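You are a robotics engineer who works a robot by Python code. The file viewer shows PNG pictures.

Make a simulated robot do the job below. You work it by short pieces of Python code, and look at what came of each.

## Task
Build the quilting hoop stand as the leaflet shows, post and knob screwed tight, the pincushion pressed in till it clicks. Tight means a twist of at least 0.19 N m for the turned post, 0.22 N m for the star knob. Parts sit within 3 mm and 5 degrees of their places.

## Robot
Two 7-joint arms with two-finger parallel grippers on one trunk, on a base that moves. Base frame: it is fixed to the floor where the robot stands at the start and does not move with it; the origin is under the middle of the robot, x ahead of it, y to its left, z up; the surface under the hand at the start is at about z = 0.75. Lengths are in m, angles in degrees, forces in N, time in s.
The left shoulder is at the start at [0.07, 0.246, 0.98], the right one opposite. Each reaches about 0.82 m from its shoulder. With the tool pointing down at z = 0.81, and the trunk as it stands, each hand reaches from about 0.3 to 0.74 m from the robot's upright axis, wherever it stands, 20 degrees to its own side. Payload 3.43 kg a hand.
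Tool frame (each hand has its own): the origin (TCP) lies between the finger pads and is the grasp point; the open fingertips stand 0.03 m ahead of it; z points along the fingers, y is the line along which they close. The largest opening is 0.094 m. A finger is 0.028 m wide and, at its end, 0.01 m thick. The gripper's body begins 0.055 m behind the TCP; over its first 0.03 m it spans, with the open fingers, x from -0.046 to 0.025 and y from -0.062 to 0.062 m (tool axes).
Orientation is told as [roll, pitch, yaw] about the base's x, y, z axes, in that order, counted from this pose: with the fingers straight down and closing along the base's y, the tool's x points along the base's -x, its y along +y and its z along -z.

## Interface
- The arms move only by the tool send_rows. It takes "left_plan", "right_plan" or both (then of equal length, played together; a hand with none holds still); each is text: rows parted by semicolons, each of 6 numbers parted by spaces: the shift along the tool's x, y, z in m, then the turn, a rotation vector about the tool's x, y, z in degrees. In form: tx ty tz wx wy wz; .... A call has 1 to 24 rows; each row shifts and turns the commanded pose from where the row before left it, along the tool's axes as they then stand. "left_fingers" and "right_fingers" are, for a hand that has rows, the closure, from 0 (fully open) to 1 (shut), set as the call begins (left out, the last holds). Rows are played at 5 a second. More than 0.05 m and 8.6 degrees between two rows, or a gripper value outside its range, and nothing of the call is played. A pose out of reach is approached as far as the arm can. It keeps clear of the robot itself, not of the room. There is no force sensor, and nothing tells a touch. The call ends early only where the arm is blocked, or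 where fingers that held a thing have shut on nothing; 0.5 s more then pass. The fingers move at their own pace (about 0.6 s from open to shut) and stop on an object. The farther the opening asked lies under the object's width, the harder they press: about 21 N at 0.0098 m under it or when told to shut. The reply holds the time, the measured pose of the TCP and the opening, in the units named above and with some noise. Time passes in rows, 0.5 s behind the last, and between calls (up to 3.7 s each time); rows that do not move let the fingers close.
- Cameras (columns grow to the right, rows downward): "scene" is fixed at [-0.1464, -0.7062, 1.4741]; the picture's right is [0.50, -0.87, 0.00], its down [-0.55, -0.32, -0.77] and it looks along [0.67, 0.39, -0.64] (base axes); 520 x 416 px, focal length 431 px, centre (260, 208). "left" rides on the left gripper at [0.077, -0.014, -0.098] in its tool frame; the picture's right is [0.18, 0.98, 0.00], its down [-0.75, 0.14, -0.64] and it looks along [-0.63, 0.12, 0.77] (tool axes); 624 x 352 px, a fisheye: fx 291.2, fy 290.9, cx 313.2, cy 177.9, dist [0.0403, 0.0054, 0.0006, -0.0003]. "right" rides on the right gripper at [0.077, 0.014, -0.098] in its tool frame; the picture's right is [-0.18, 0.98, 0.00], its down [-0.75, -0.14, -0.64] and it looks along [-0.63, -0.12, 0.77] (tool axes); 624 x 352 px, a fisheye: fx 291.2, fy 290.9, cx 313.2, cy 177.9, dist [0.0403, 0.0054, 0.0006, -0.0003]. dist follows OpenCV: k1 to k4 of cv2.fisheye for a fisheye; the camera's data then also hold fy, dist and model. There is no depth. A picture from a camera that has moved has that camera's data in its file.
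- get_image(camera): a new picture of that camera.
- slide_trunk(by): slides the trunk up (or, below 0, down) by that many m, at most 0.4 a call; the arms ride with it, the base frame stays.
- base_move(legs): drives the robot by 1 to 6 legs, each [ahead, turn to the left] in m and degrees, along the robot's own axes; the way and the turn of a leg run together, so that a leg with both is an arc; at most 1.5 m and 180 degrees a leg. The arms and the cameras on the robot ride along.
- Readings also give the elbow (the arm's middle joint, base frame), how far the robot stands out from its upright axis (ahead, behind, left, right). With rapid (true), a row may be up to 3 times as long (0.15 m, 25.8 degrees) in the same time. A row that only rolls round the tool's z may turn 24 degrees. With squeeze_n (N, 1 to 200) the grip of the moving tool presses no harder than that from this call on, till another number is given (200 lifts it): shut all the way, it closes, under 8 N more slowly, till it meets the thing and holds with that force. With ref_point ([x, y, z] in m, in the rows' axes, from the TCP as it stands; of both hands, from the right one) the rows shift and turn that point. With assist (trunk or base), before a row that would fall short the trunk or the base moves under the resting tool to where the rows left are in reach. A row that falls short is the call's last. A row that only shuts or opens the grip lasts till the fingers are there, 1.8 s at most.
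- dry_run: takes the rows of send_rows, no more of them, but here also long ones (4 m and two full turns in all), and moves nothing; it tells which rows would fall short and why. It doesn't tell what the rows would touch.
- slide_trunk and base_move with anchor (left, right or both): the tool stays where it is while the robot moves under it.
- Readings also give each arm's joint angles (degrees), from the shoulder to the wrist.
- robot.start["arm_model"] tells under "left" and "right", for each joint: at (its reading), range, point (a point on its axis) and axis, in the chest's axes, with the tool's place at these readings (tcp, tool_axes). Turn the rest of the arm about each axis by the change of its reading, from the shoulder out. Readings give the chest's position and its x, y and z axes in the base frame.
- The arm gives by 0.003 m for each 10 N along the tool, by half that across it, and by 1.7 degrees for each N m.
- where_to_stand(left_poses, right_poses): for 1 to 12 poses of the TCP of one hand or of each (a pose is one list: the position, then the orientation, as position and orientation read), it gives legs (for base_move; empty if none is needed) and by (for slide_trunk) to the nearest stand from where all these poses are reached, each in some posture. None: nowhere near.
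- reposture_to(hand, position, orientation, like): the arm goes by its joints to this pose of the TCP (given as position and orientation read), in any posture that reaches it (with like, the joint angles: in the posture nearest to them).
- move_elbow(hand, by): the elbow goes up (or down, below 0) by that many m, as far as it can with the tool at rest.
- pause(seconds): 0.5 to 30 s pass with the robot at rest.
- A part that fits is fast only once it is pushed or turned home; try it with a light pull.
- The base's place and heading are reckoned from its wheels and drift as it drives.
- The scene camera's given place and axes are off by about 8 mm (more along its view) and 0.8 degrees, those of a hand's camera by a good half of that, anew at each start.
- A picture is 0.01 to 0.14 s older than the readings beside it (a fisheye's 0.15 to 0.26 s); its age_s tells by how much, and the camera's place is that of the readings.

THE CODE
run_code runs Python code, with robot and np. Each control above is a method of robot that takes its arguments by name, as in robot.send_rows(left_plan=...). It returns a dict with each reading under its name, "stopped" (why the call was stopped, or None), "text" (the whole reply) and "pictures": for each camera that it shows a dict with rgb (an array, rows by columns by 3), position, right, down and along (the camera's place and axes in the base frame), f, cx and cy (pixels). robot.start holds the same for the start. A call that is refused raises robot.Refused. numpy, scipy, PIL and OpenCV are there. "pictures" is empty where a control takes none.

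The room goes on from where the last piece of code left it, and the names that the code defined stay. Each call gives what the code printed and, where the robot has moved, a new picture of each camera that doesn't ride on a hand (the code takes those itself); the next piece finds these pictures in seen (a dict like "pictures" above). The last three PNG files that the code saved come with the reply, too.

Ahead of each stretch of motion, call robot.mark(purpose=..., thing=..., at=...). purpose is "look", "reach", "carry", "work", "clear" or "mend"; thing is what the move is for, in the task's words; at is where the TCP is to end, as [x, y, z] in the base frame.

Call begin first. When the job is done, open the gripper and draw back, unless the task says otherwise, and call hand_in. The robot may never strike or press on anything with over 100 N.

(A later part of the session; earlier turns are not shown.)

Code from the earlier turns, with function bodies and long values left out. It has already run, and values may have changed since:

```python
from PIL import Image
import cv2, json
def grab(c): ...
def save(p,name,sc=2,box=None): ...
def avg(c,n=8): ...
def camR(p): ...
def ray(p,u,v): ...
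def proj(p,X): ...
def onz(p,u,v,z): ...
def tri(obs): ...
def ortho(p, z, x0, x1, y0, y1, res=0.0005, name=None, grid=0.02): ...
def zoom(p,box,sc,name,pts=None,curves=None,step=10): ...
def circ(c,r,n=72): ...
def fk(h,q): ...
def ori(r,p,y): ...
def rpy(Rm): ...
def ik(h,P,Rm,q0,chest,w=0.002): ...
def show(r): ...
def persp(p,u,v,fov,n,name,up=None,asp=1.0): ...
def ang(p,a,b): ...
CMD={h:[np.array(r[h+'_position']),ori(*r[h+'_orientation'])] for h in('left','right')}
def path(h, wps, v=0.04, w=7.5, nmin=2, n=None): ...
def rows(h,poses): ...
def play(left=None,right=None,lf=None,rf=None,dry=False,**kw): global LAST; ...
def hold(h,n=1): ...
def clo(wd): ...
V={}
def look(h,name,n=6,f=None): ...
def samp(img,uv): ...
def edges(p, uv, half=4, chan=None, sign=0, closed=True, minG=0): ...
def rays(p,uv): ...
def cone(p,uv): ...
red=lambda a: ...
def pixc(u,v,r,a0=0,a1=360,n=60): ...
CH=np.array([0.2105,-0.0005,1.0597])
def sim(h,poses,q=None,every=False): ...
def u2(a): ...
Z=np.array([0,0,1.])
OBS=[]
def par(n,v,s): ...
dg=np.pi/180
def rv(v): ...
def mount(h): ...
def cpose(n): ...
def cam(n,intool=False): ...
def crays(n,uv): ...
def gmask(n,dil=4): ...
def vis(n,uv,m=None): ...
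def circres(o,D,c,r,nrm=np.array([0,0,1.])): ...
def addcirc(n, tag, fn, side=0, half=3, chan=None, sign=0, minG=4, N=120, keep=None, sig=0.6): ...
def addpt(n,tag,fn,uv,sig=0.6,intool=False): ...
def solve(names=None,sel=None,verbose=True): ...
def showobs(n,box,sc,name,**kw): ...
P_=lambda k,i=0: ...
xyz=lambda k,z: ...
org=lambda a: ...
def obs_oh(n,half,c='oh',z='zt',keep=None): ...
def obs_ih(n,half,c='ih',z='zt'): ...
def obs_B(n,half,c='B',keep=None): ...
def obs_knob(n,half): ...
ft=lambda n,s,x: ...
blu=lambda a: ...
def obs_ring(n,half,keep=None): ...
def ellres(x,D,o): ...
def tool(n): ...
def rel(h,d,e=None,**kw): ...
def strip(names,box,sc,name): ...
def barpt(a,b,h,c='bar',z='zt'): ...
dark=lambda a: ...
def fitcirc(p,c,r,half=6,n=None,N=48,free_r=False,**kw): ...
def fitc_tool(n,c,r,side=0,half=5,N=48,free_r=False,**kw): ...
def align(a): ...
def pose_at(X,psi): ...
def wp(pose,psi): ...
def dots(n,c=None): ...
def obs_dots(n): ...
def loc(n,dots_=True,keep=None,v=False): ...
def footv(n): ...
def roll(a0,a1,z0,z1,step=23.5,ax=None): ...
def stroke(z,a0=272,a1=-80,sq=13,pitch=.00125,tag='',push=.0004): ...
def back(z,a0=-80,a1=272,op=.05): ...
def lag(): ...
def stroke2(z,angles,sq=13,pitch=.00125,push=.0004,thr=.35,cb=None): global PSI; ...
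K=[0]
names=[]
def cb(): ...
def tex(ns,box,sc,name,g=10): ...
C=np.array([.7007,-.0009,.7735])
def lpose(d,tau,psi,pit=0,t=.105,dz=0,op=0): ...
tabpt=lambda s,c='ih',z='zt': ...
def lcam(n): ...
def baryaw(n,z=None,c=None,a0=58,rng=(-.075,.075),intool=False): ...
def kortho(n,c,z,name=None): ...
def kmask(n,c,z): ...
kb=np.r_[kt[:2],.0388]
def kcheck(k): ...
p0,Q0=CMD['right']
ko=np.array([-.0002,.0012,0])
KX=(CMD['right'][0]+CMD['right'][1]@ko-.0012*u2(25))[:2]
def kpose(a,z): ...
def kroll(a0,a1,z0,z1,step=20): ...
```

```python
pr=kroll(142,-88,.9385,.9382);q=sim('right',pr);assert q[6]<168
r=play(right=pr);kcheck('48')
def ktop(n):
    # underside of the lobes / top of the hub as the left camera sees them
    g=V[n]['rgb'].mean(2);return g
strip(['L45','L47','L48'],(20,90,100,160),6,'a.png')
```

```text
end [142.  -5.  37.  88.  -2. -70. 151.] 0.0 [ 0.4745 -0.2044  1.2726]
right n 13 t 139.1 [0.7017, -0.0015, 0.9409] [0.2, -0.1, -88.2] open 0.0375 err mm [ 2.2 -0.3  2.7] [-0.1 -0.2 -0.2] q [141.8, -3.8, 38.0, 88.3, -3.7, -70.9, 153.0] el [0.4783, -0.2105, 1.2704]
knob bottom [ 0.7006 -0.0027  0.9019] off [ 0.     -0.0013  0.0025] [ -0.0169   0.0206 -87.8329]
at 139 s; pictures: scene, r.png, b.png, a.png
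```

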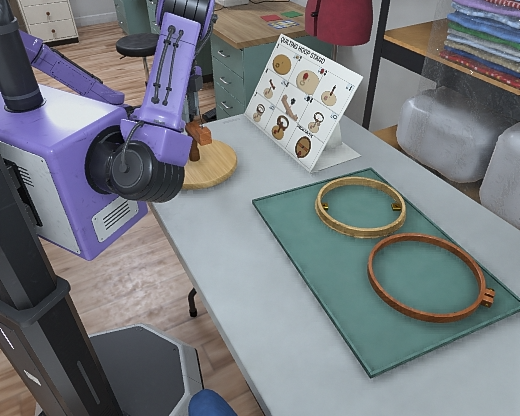

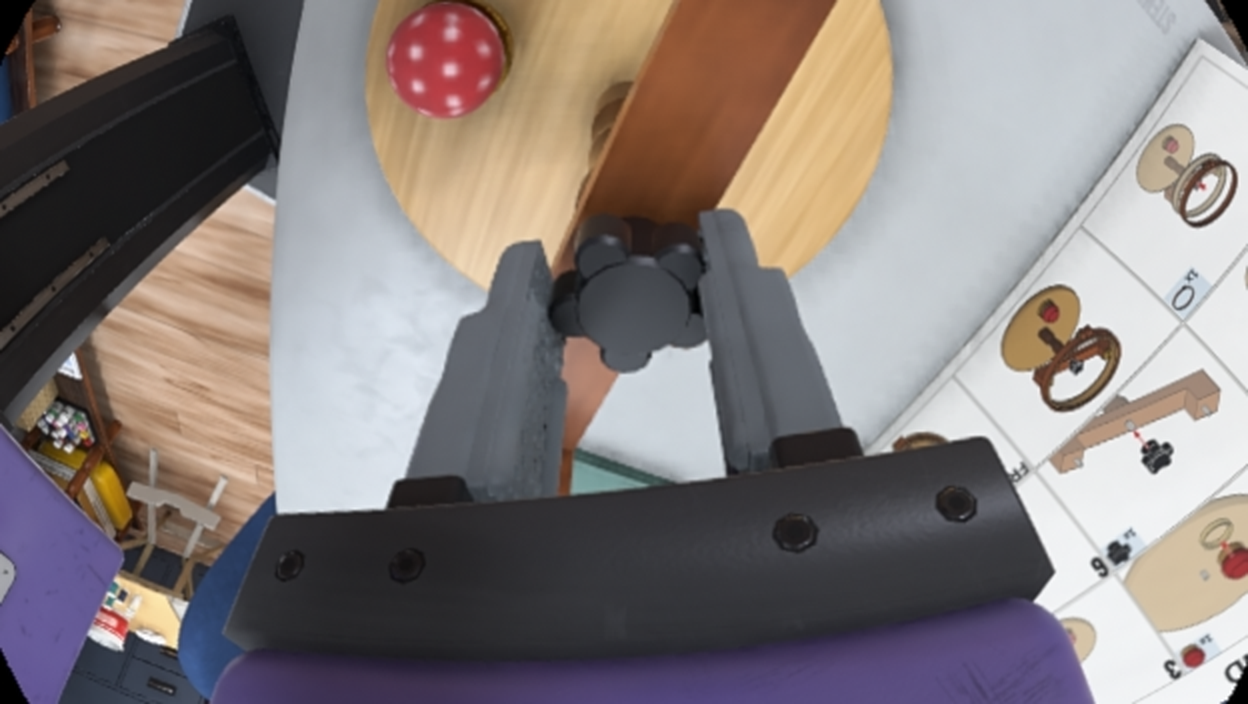

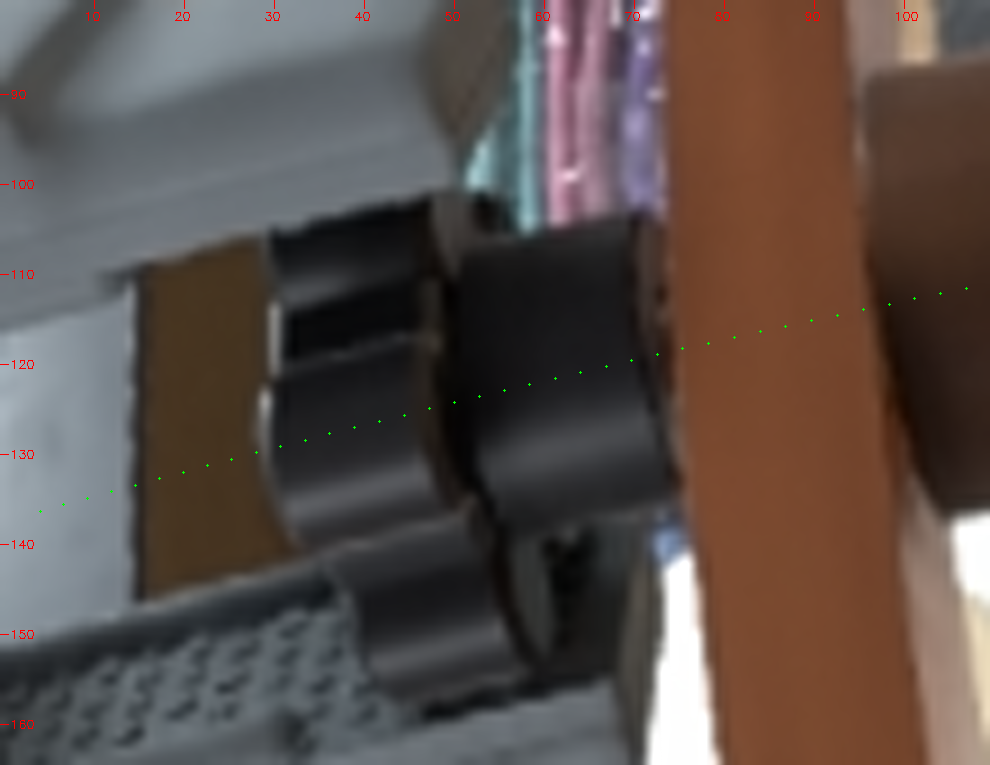

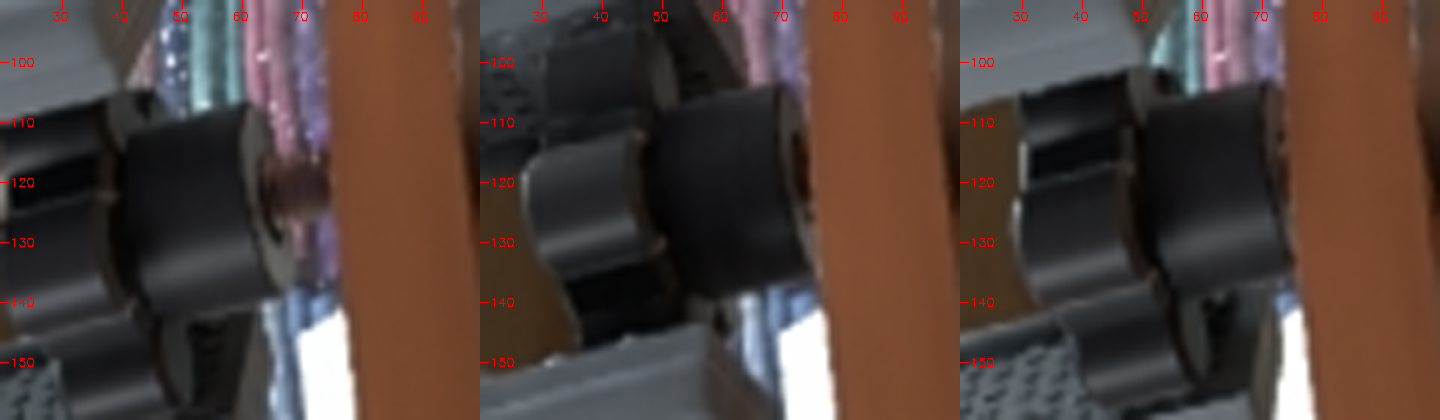

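```python
KX=KX+[.0002,.0004]
def kback(z,a0=-88,a1=272,left=None): return play(right=hold('right',2)+kroll(a0,a1,z,z,23.5),left=left,rf=clo(.056))
def kstroke(z,angles,sq=10,thr=.3,cb=None):
    global PSI
    play(right=hold('right'),rf=1.0,squeeze_n=sq)
    for a0,a1 in zip(angles[:-1],angles[1:]):
        z1=z-.00125*(a0-a1)/360;r=play(right=kroll(a0,a1,z-.0003,z1-.0003,23.5));z=z1;PSI=a1
        if cb and cb(): break
        if lag()>thr or r['stopped'] or abs(r['right_opening']-.0376)>.0007: break
    return z
zk=.940;kback(zk,left=rel('left',[0,0,-.003],n=4));zk=kstroke(zk,[272,-88])
look('right','R49');look('left','L49',f='/tmp/l.bmp');P,Q=loc('R49');print(P+Q@kb,P-CMD['right'][0],baryaw('R49'));strip(['L48','L49'],(20,80,120,160),7,'a.png')
```

```text
left n 19 t 143.8 [0.6838, 0.1223, 0.7977] [-57.1, -0.2, -0.2] open 0.0001 err mm [1.3 0.1 3.5] [-0.1 -0.2 -0.2] q [115.4, 42.7, 28.5, 103.2, 27.6, -42.6, -22.3] el [0.4906, 0.4317, 1.1333]
right n 19 t 143.8 [0.7004, -0.0009, 0.9412] [-0.1, 0.2, -87.8] open 0.0562 err mm [ 0.7 -0.1  1.2] [0.2 0.1 0.2] q [81.6, 14.4, 110.9, 87.9, -45.9, -138.9, -148.5] el [0.5662, -0.2902, 1.0301]
right n 1 t 145.5 [0.6996, -0.0008, 0.9414] [0.0, 0.2, -87.8] open 0.0375 err mm [-0.1  0.   1.4] [0.2 0.  0.2] q [81.5, 14.4, 111.0, 87.8, -46.2, -138.7, -148.6] el [0.5662, -0.2902, 1.0301]
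right n 17 t 149.5 [0.7003, -0.001, 0.9397] [0.0, 0.1, -87.8] open 0.0375 err mm [ 0.6 -0.2  1.2] [0.1 0.  0.2] q [141.7, -4.1, 37.8, 88.0, -3.1, -70.7, 152.2] el [0.476, -0.208, 1.2711]
[ 0.7001 -0.0015  0.9008] [-0.0006 -0.0007  0.0012] [(np.float64(57.51), np.float64(-16.0), 37), (np.float64(57.51), np.float64(17.5), 30)]
at 150 s; pictures: scene, r.png, a.png
```

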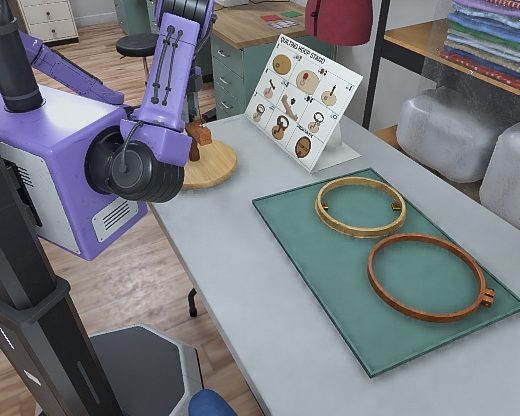

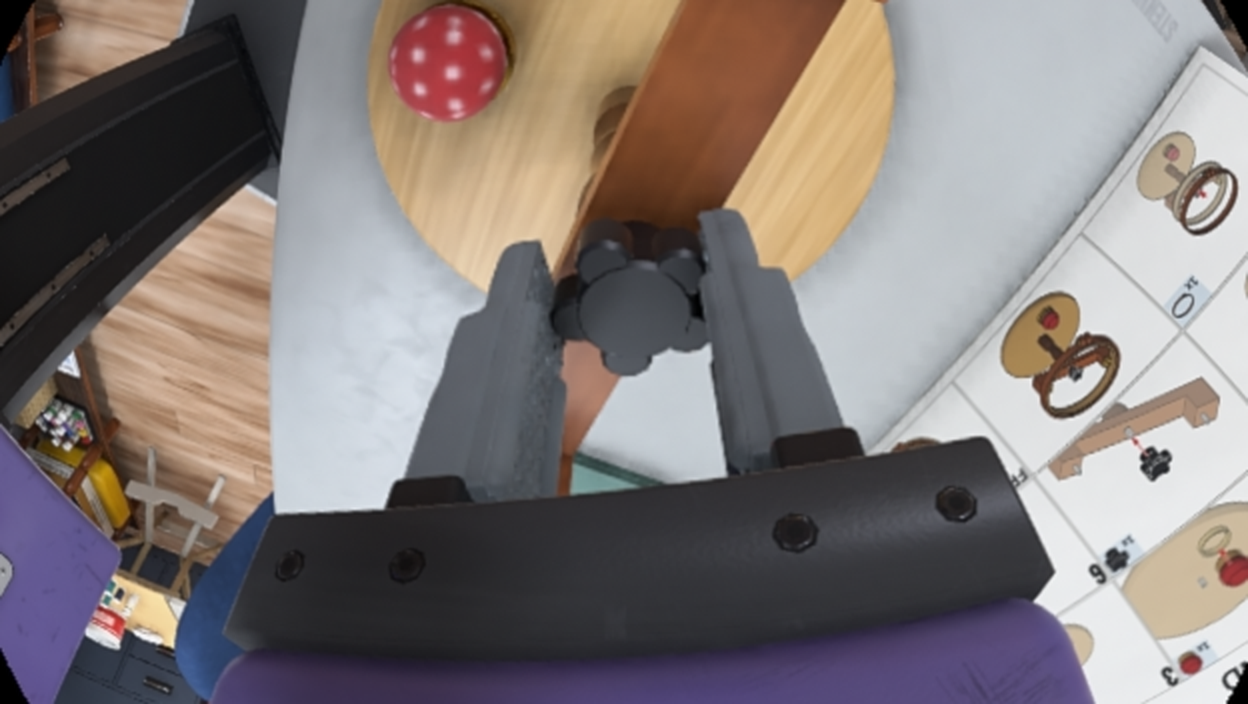

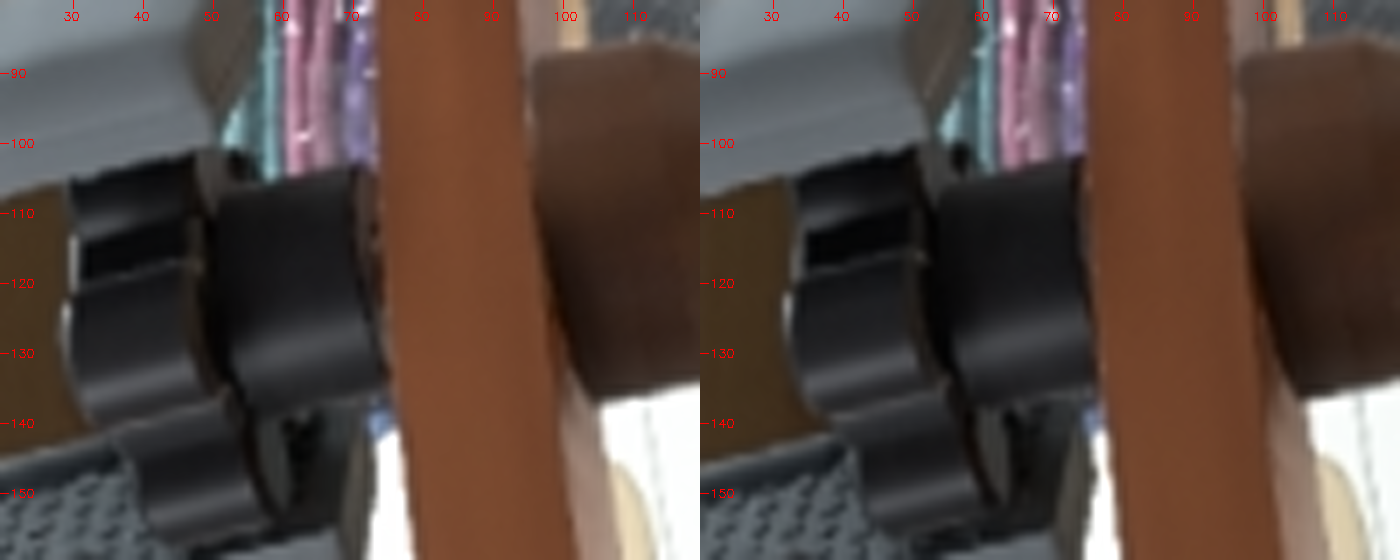

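```python
def kview(k):
    look('right','R'+k);look('left','L'+k,f='/tmp/l.bmp');P,Q=loc('R'+k);print('   ',P+Q@kb,P-CMD['right'][0],rpy(Q),baryaw('R'+k))
kback(zk);zk=kstroke(zk,[272,-88]);kview('50');strip(['L49','L50'],(20,80,120,160),7,'a.png')
p=lcam('L48');print([proj(p,C+z*Z+.0195*u2(115)).round(1) for z in(.1490,.1515,.154)],[proj(p,C+z*Z+.016*u2(148)).round(1) for z in(.1096,.123,.1236)])
```

```text
right n 19 t 154.4 [0.7003, -0.0009, 0.9399] [-0.2, 0.1, -87.9] open 0.0565 err mm [ 0.6 -0.1  1.1] [0.1 0.2 0.1] q [81.8, 14.4, 110.7, 87.6, -46.0, -138.4, -148.8] el [0.5616, -0.2927, 1.029]
right n 1 t 155.9 [0.7003, -0.0008, 0.9395] [-0.1, 0.1, -87.9] open 0.0374 err mm [0.6 0.  0.8] [0.1 0.1 0.1] q [81.8, 14.5, 110.7, 87.9, -46.3, -138.2, -148.8] el [0.5616, -0.2927, 1.029]
right n 17 t 159.9 [0.6999, -0.0005, 0.937] [0.1, 0.2, -87.9] open 0.0374 err mm [ 0.2  0.3 -0.2] [ 0.2 -0.1  0.1] q [141.6, -3.8, 37.9, 88.2, -3.6, -70.4, 152.4] el [0.477, -0.207, 1.2705]
    [ 0.7    -0.0015  0.8991] [-0.0008 -0.0007  0.0007] [  0.0762   0.3375 -87.5354] [(np.float64(57.47), np.float64(-15.9), 39), (np.float64(57.6), np.float64(17.5), 29)]
[array([ 34.6, 128.3]), array([ 30.8, 129.2]), array([ 27.1, 130.2])] [array([94.5, 99.8]), array([ 73.9, 104.1]), array([ 72.9, 104.3])]
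at 160 s; pictures: scene, r.png, a.png
```

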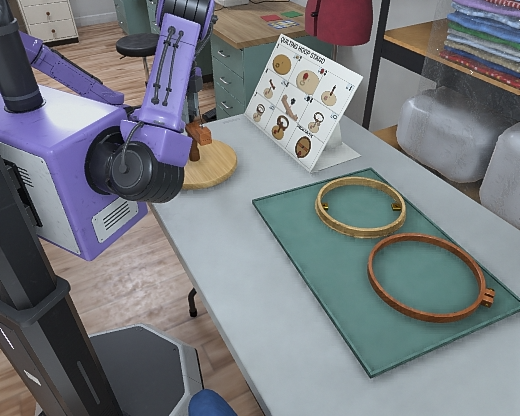

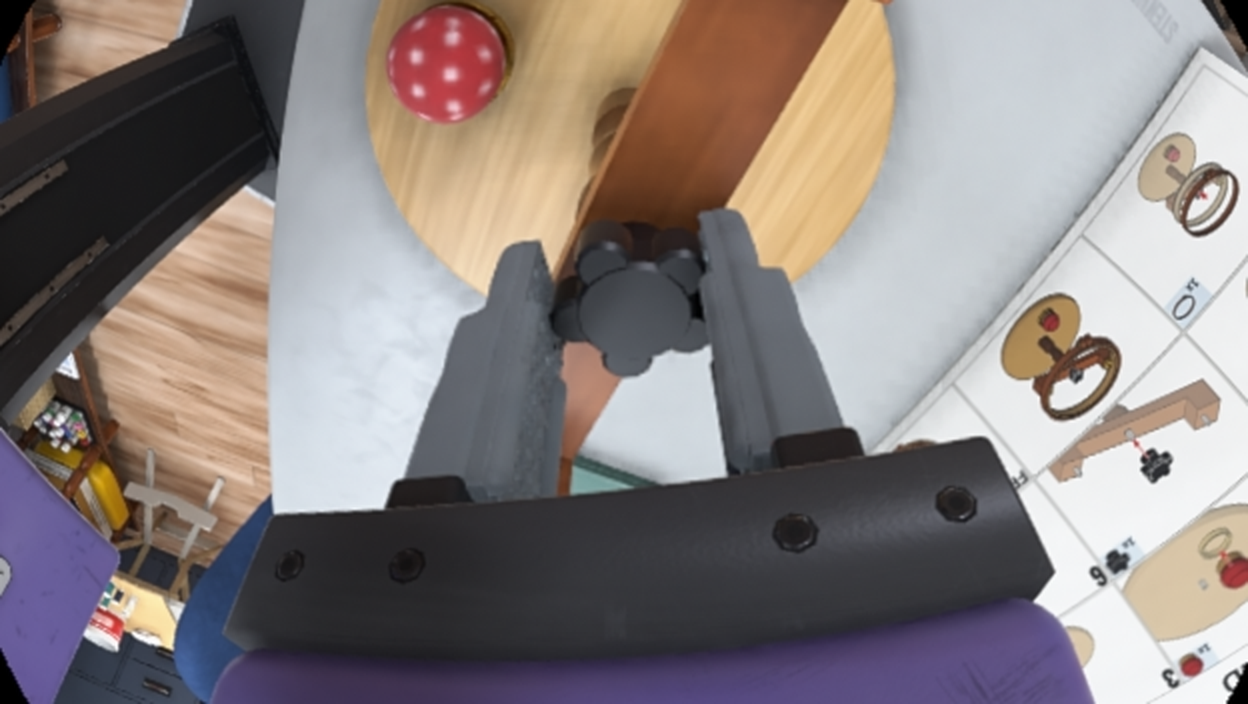

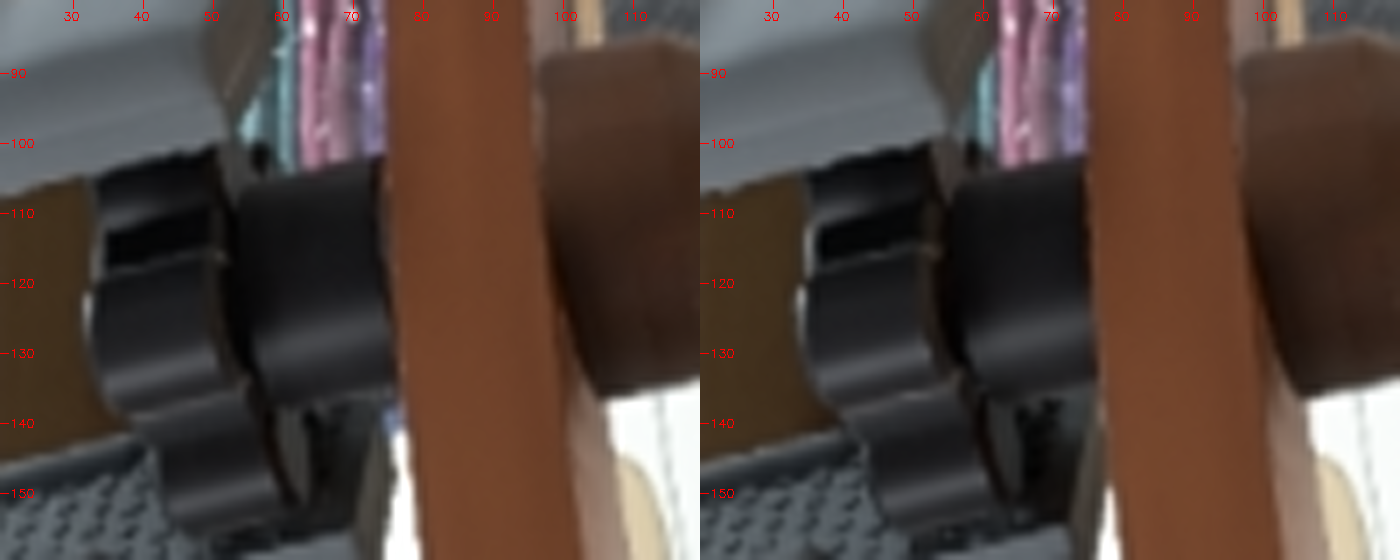

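```python
def kcb():
    K[0]+=1;k='k%d'%K[0];look('right','R'+k);look('left','L'+k,f='/tmp/l.bmp');names.append(k)
    a=V['L'+k]['rgb'][235:300,45:90].mean(2);b=V['L50']['rgb'][235:300,45:90].mean(2)
    w=np.eye(2,3,dtype=np.float32)
    try: _,w=cv2.findTransformECC(b.astype(np.float32),a.astype(np.float32),w,cv2.MOTION_TRANSLATION)
    except Exception: print('lost');return True
    print('    bar end moved px',w[:,2]);return np.abs(w[:,2]).max()>1.5
kback(zk);zk=kstroke(zk,[272,60,-20,-88],cb=kcb,thr=.35)
strip(['L50','L'+names[-1]],(20,0,130,320),4,'a.png')
```

```text
right n 19 t 164.6 [0.6995, -0.0002, 0.937] [0.3, 0.1, -88.0] open 0.0566 err mm [-0.2  0.6 -0.5] [ 0.1 -0.3 -0. ] q [81.2, 14.4, 111.1, 88.3, -46.6, -138.8, -148.3] el [0.5694, -0.2928, 1.0263]
right n 1 t 166.5 [0.7005, -0.0009, 0.9368] [0.3, 0.0, -88.0] open 0.0376 err mm [ 0.8 -0.1 -0.7] [ 0.  -0.3 -0. ] q [81.3, 14.3, 111.0, 88.0, -46.6, -138.8, -148.5] el [0.5674, -0.2902, 1.0254]
right n 11 t 169.2 [0.7026, -0.0021, 0.9366] [-0.1, 0.1, 60.1] open 0.0376 err mm [ 0.7 -0.4  0.1] [-0.1 -0.   0.1] q [117.2, 14.2, 68.3, 87.6, -34.6, -93.6, 33.3] el [0.541, -0.2888, 1.1842]
    bar end moved px [0.1429 0.8461]
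right n 5 t 170.9 [0.7002, -0.0024, 0.9362] [0.0, 0.1, -20.1] open 0.0376 err mm [-0.1 -0.4  0. ] [ 0.   0.1 -0.1] q [130.4, 7.0, 52.3, 88.1, -21.9, -80.0, 100.5] el [0.5137, -0.256, 1.2334]
    bar end moved px [0.0137 0.5526]
right n 4 t 172.2 [0.7009, -0.001, 0.9354] [0.1, 0.1, -88.0] open 0.0376 err mm [ 1.2 -0.2 -0.5] [ 0.1 -0.1 -0. ] q [140.7, -3.3, 38.8, 88.1, -5.2, -70.7, 153.8] el [0.48, -0.2144, 1.2675]
    bar end moved px [-0.072   0.4067]
at 172 s; pictures: scene, r.png, a.png
```

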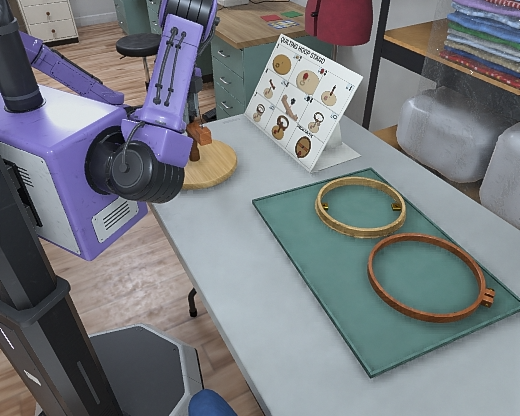

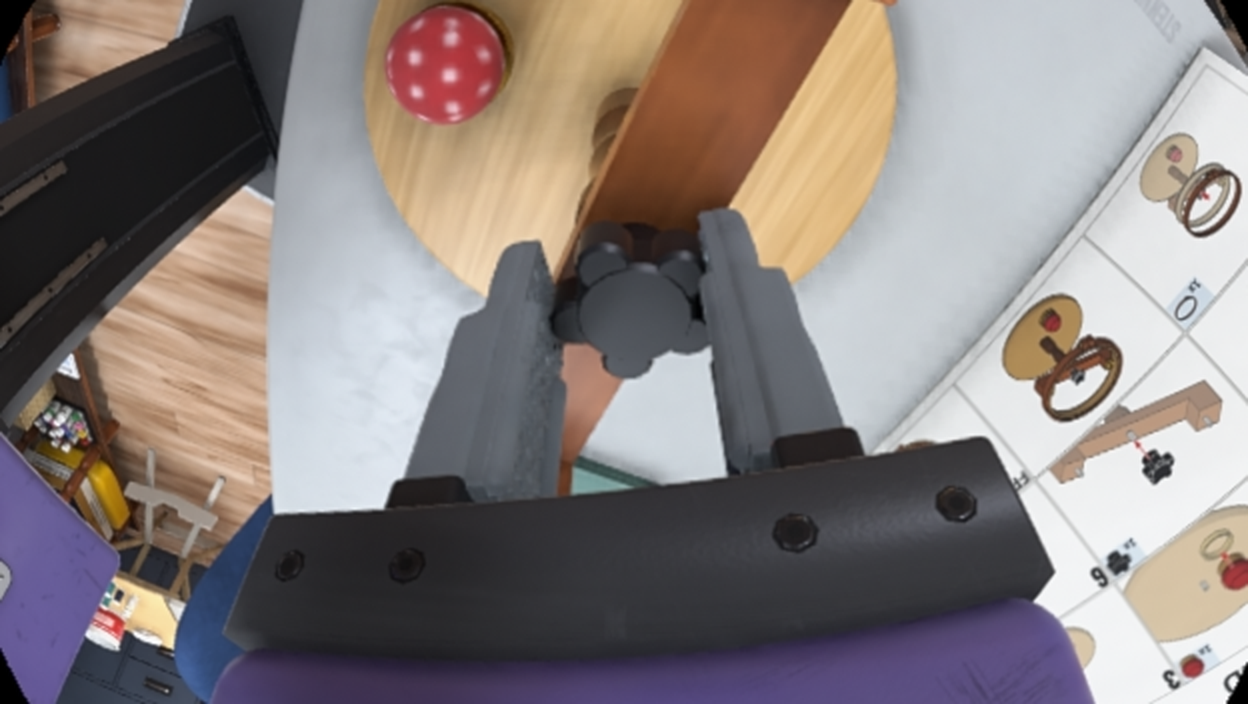

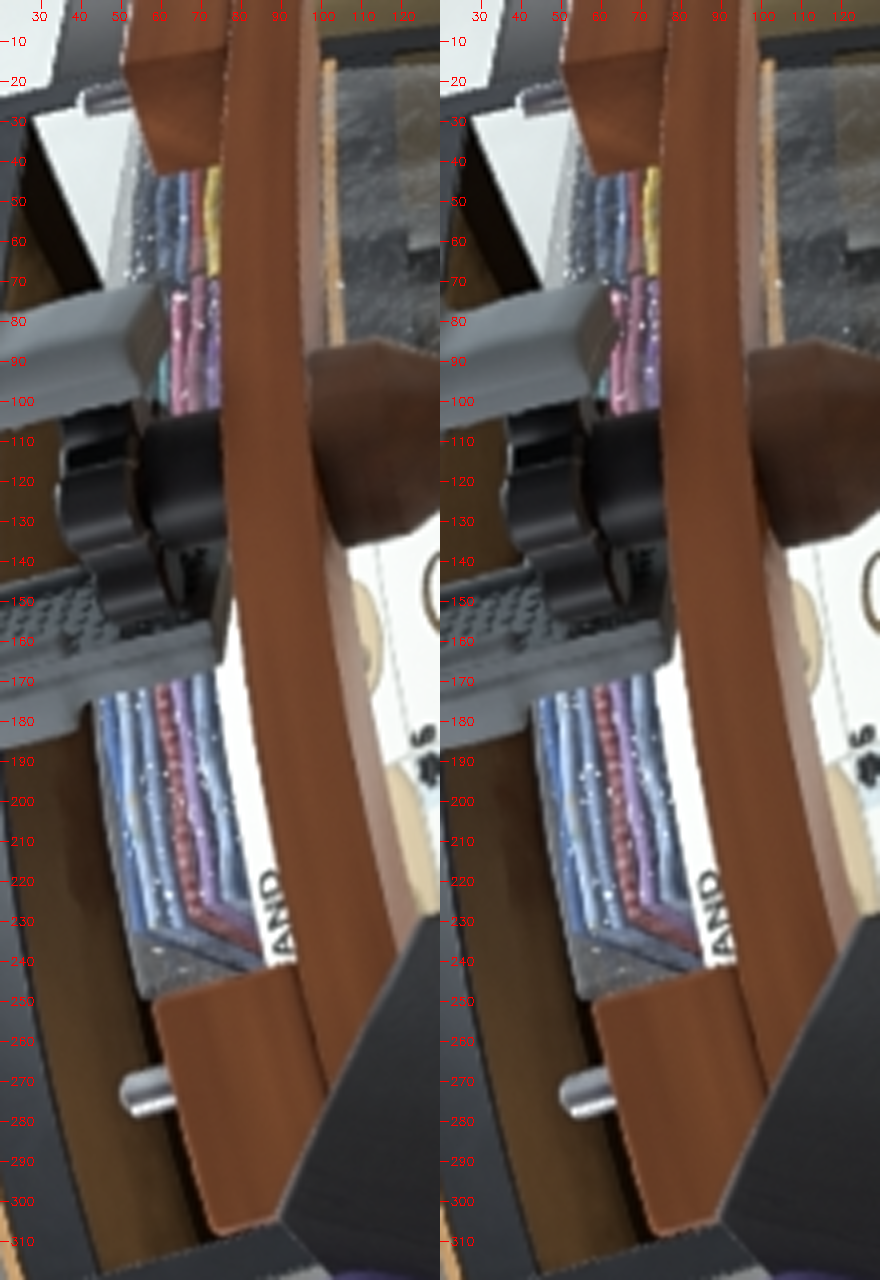

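```python
def kcb():
    K[0]+=1;k='k%d'%K[0];look('right','R'+k);look('left','L'+k,f='/tmp/l.bmp');names.append(k)
    P,Q=loc('R'+k)
    try: b=baryaw('R'+k)
    except Exception as ex: print('lost');return True
    print('    bar',b);return abs(np.average([x[0] for x in b],weights=[x[2]**2 for x in b])-57.7)>1.6
kback(zk,-88,200);zk=kstroke(zk,list(range(200,-89,-24)),sq=13,cb=kcb,thr=.35)
strip(['L50','L'+names[-1]],(20,0,130,320),4,'a.png')
```

```text
right n 16 t 176.3 [0.7017, 0.0009, 0.9347] [0.1, -0.1, -159.8] open 0.0564 err mm [ 1.   0.7 -1.5] [-0.1  0.1  0.2] q [92.4, 16.9, 97.5, 87.6, -46.0, -121.9, -87.1] el [0.5681, -0.3015, 1.0758]
right n 1 t 177.4 [0.7021, 0.0006, 0.935] [0.2, 0.1, -160.1] open 0.0374 err mm [ 1.4  0.4 -1.2] [-0.2 -0.2 -0.1] q [92.5, 16.9, 97.4, 87.6, -46.1, -121.8, -87.0] el [0.5674, -0.3026, 1.0778]
right n 3 t 178.5 [0.7022, 0.0, 0.9358] [0.2, 0.1, 176.1] open 0.0374 err mm [ 1.  -0.2 -0.1] [-0.2 -0.1  0.1] q [96.4, 17.2, 92.9, 87.5, -44.9, -117.0, -66.3] el [0.5639, -0.3052, 1.0943]
    bar [(np.float64(57.34), np.float64(-15.5), 26), (np.float64(57.32), np.float64(16.3), 16)]
right n 3 t 179.6 [0.7027, 0.0, 0.9357] [0.2, 0.1, 152.1] open 0.0374 err mm [ 1.  -0.  -0.1] [-0.2  0.   0.1] q [100.8, 17.2, 87.8, 87.3, -43.4, -111.8, -45.5] el [0.5637, -0.3045, 1.1139]
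    bar [(np.float64(57.38), np.float64(-16.0), 44), (np.float64(57.32), np.float64(15.7), 16)]
right n 3 t 181.0 [0.7022, 0.0, 0.9354] [0.0, 0.1, 128.1] open 0.0382 err mm [ 0.2  0.4 -0.3] [-0.1 -0.1  0.1] q [104.6, 16.9, 83.1, 87.5, -42.0, -107.0, -24.7] el [0.5578, -0.3057, 1.1311]
    bar [(np.float64(57.47), np.float64(-16.2), 30), (np.float64(57.13), np.float64(15.4), 18)]
right n 3 t 182.3 [0.7009, -0.0008, 0.936] [0.1, -0.1, 104.3] open 0.0379 err mm [-1.2  0.1  0.4] [0.1 0.1 0.3] q [108.8, 16.5, 78.3, 87.5, -39.6, -102.6, -4.1] el [0.5539, -0.2998, 1.1475]
    bar [(np.float64(57.64), np.float64(-18.5), 31), (np.float64(57.55), np.float64(16.3), 27)]
right n 3 t 183.7 [0.702, -0.0012, 0.9358] [-0.1, 0.0, 80.1] open 0.0387 err mm [-0.1  0.2  0.3] [-0.  -0.1  0.1] q [113.3, 15.5, 73.0, 87.7, -37.3, -97.4, 16.5] el [0.5465, -0.2973, 1.1646]
    bar [(np.float64(57.54), np.float64(-16.3), 29), (np.float64(57.74), np.float64(16.0), 44)]
at 184 s; pictures: scene, r.png, a.png
```

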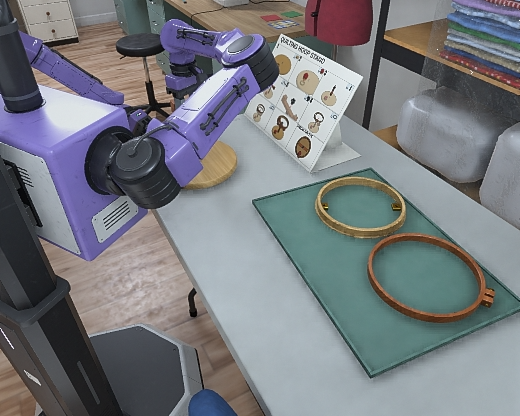

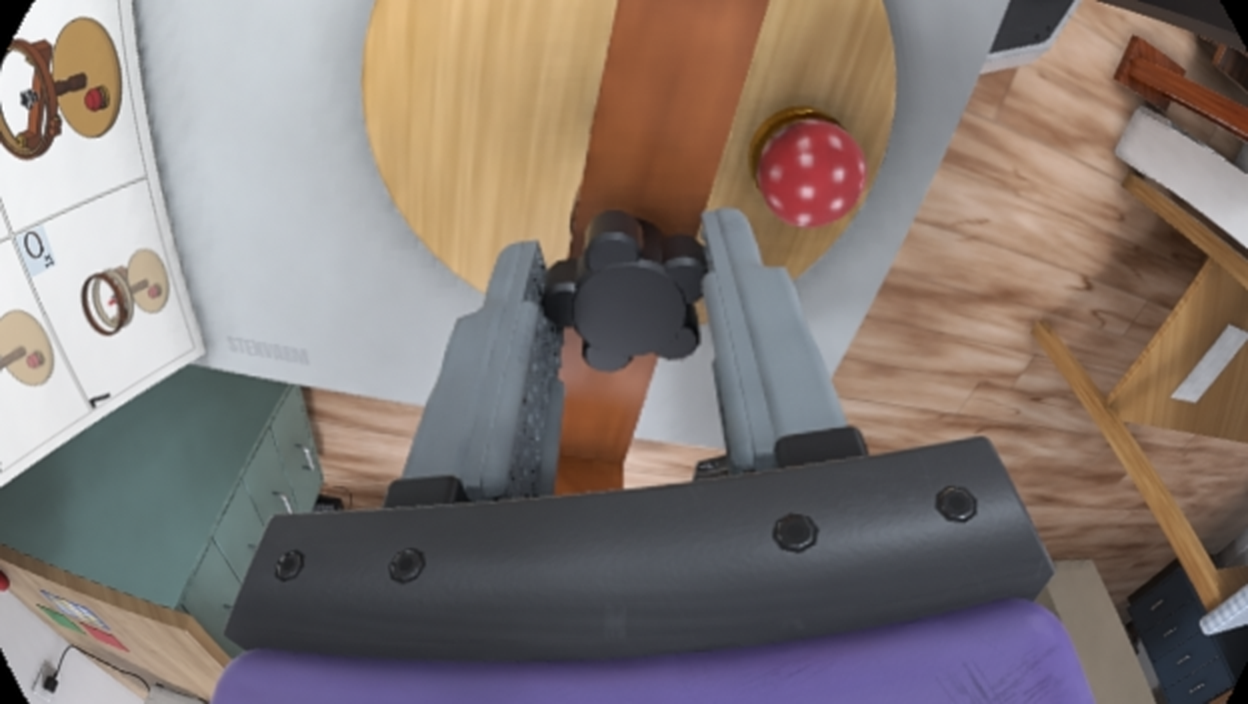

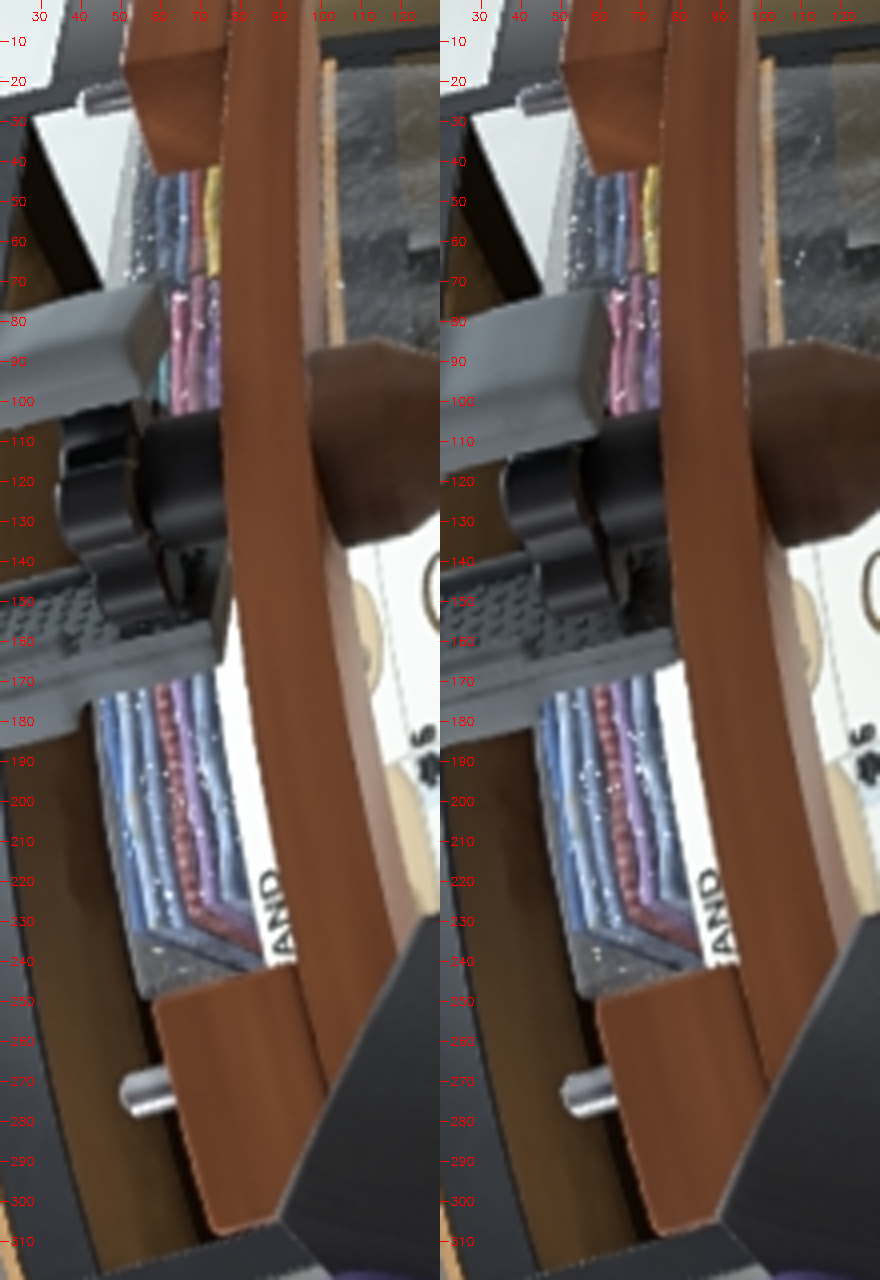

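```python
z_=CMD['right'][0][2]
r=play(right=hold('right',2)+[kpose(a,z_) for a in(77,72,67,63,60,57,55)],rf=1.0,squeeze_n=200);kcb()
ns=names[-6:];ims=[]
for k in ns:
    p=cam('R'+k);p['rgb']=255*(p['rgb']/255)**.6;ims.append(ortho(p,.9225,C[0]-.026,C[0]+.026,C[1]-.026,C[1]+.026,.0002,None,0)[:255,:255]);print(k,rpy(tool('R'+k)[1])[2]-rpy(V['R'+k]['cmd'][1])[2],[o['tag'] for o in OBS if o['n']=='R'+k])
Image.fromarray(np.hstack(ims)).save('a.png')
```

```text
right n 9 t 186.0 [0.7024, -0.0012, 0.9364] [-0.3, -0.2, 56.0] open 0.0375 err mm [0.6 0.6 0.9] [-0.  -0.4  1. ] q [117.3, 14.2, 68.2, 87.8, -34.9, -93.0, 37.4] el [0.5412, -0.2883, 1.1807]
    bar [(np.float64(57.48), np.float64(-16.3), 52), (np.float64(57.48), np.float64(15.8), 20)]
k9 0.09815291707380425 ['B_t']
k10 0.09845155992587706 ['B_t']
k11 0.09899468648796983 ['B_t']
k12 0.4475343279682278 ['B_t', 'dot5']
k13 0.17266999275395278 ['B_t', 'dot5', 'dot4', 'dot3', 'dot1']
k14 1.2274292104914366 ['B_t', 'dot5', 'dot4', 'dot3', 'dot1']
at 186 s; pictures: scene, r.png, a.png
```

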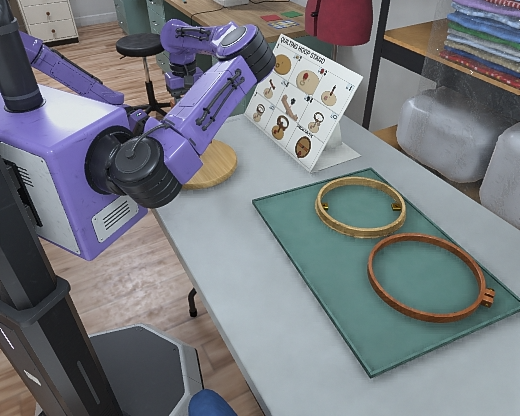

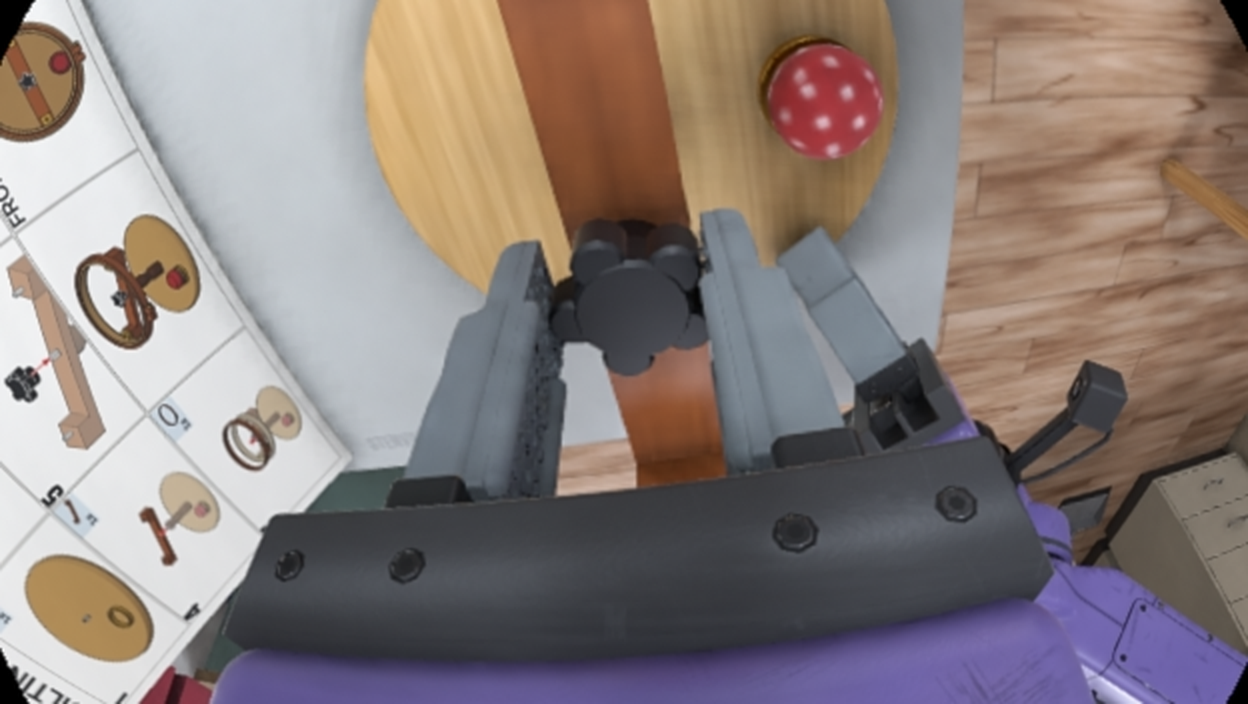

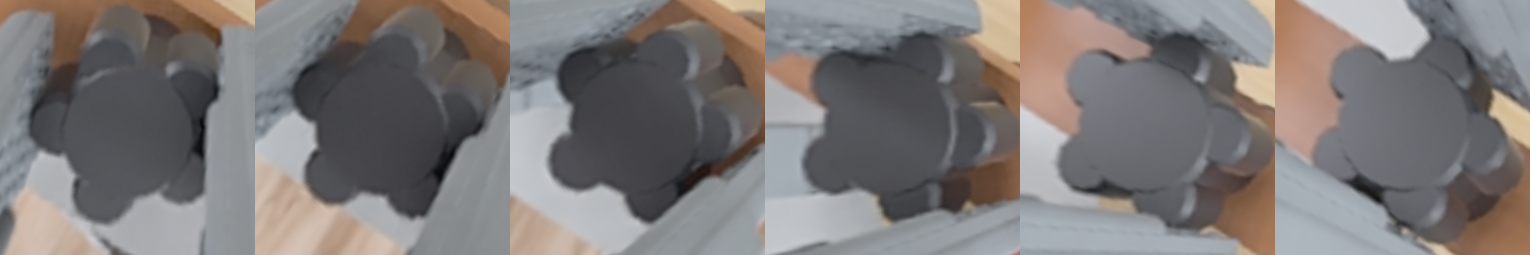

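```python
pt=cam('R30',True);m=gmask('R30',0)
for s in(-1,1):
  for dl in(-45,-35,-25,25,35,45):
    a=np.radians(dl);t1=[.0937*np.sin(a),s*(.107-.0937*np.cos(a)),.027];t2=[-.0937*np.sin(a),s*(.107+.0937*np.cos(a)),.027]
    print(s,dl,proj(pt,t1).round(),proj(pt,t2).round())
zoom(V['Rk10'],(110,30,550,220),3,'a.png',step=20)
```

```text
-1 -45 [271. 233.] [ 19. 106.]
-1 -35 [282. 219.] [ 22. 126.]
-1 -25 [289. 201.] [ 27. 146.]
-1 25 [248.  74.] [ 88. 225.]
-1 35 [221.  48.] [104. 236.]
-1 45 [190.  28.] [122. 245.]
1 -45 [395. 217.] [620.  -3.]
1 -35 [379. 206.] [627.  21.]
1 -25 [364. 191.] [630.  45.]
1 25 [348.  55.] [594. 154.]
1 35 [363.  20.] [579. 172.]
1 45 [385. -13.] [564. 187.]
at 186 s; pictures: a.png
```

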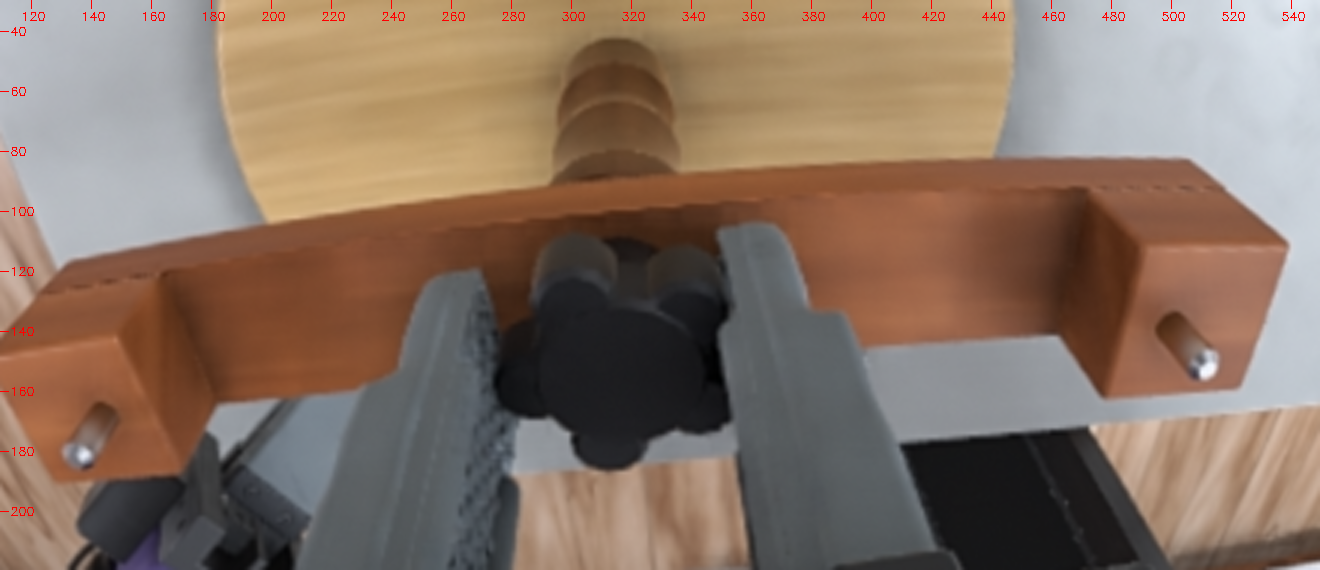

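```python
th=P_('tab')/dg-30;G=xyz('ih',.86)+.1071*u2(th);print(th,G)
robot.mark(purpose='clear',thing='star knob',at=[0.70,-0.03,0.99])
pr=hold('right',2)+path('right',[((.702,-.004,.975),(0,0,53)),((.705,-.07,.99),(0,0,42)),((.715,-.3,.93),(0,0,10)),(G,(0,0,th-90))],v=.038);q=sim('right',pr)
assert fk('right',q)[2][2]+CH[2]>.95
robot.mark(purpose='reach',thing='inner hoop',at=[float(G[0]),float(G[1]),0.792])
r=play(right=pr,rf=clo(.056));look('right','R51');look('left','L51')
```

```text
87.88460785297536 [ 0.7375 -0.3991  0.86  ]
end [123.  61.  45.  91. -48. -90.  50.] 0.0 [ 0.4239 -0.4904  1.1281]
right n 16 t 190.0 [0.7348, -0.3997, 0.8592] [0.2, 0.1, -2.2] open 0.0554 err mm [-2.7 -0.6 -0.8] [ 0.2  0.1 -0.1] q [124.1, 61.3, 43.9, 91.1, -47.7, -89.1, 49.5] el [0.4218, -0.4896, 1.1307]
at 190 s; pictures: scene, r.png, l.png
```

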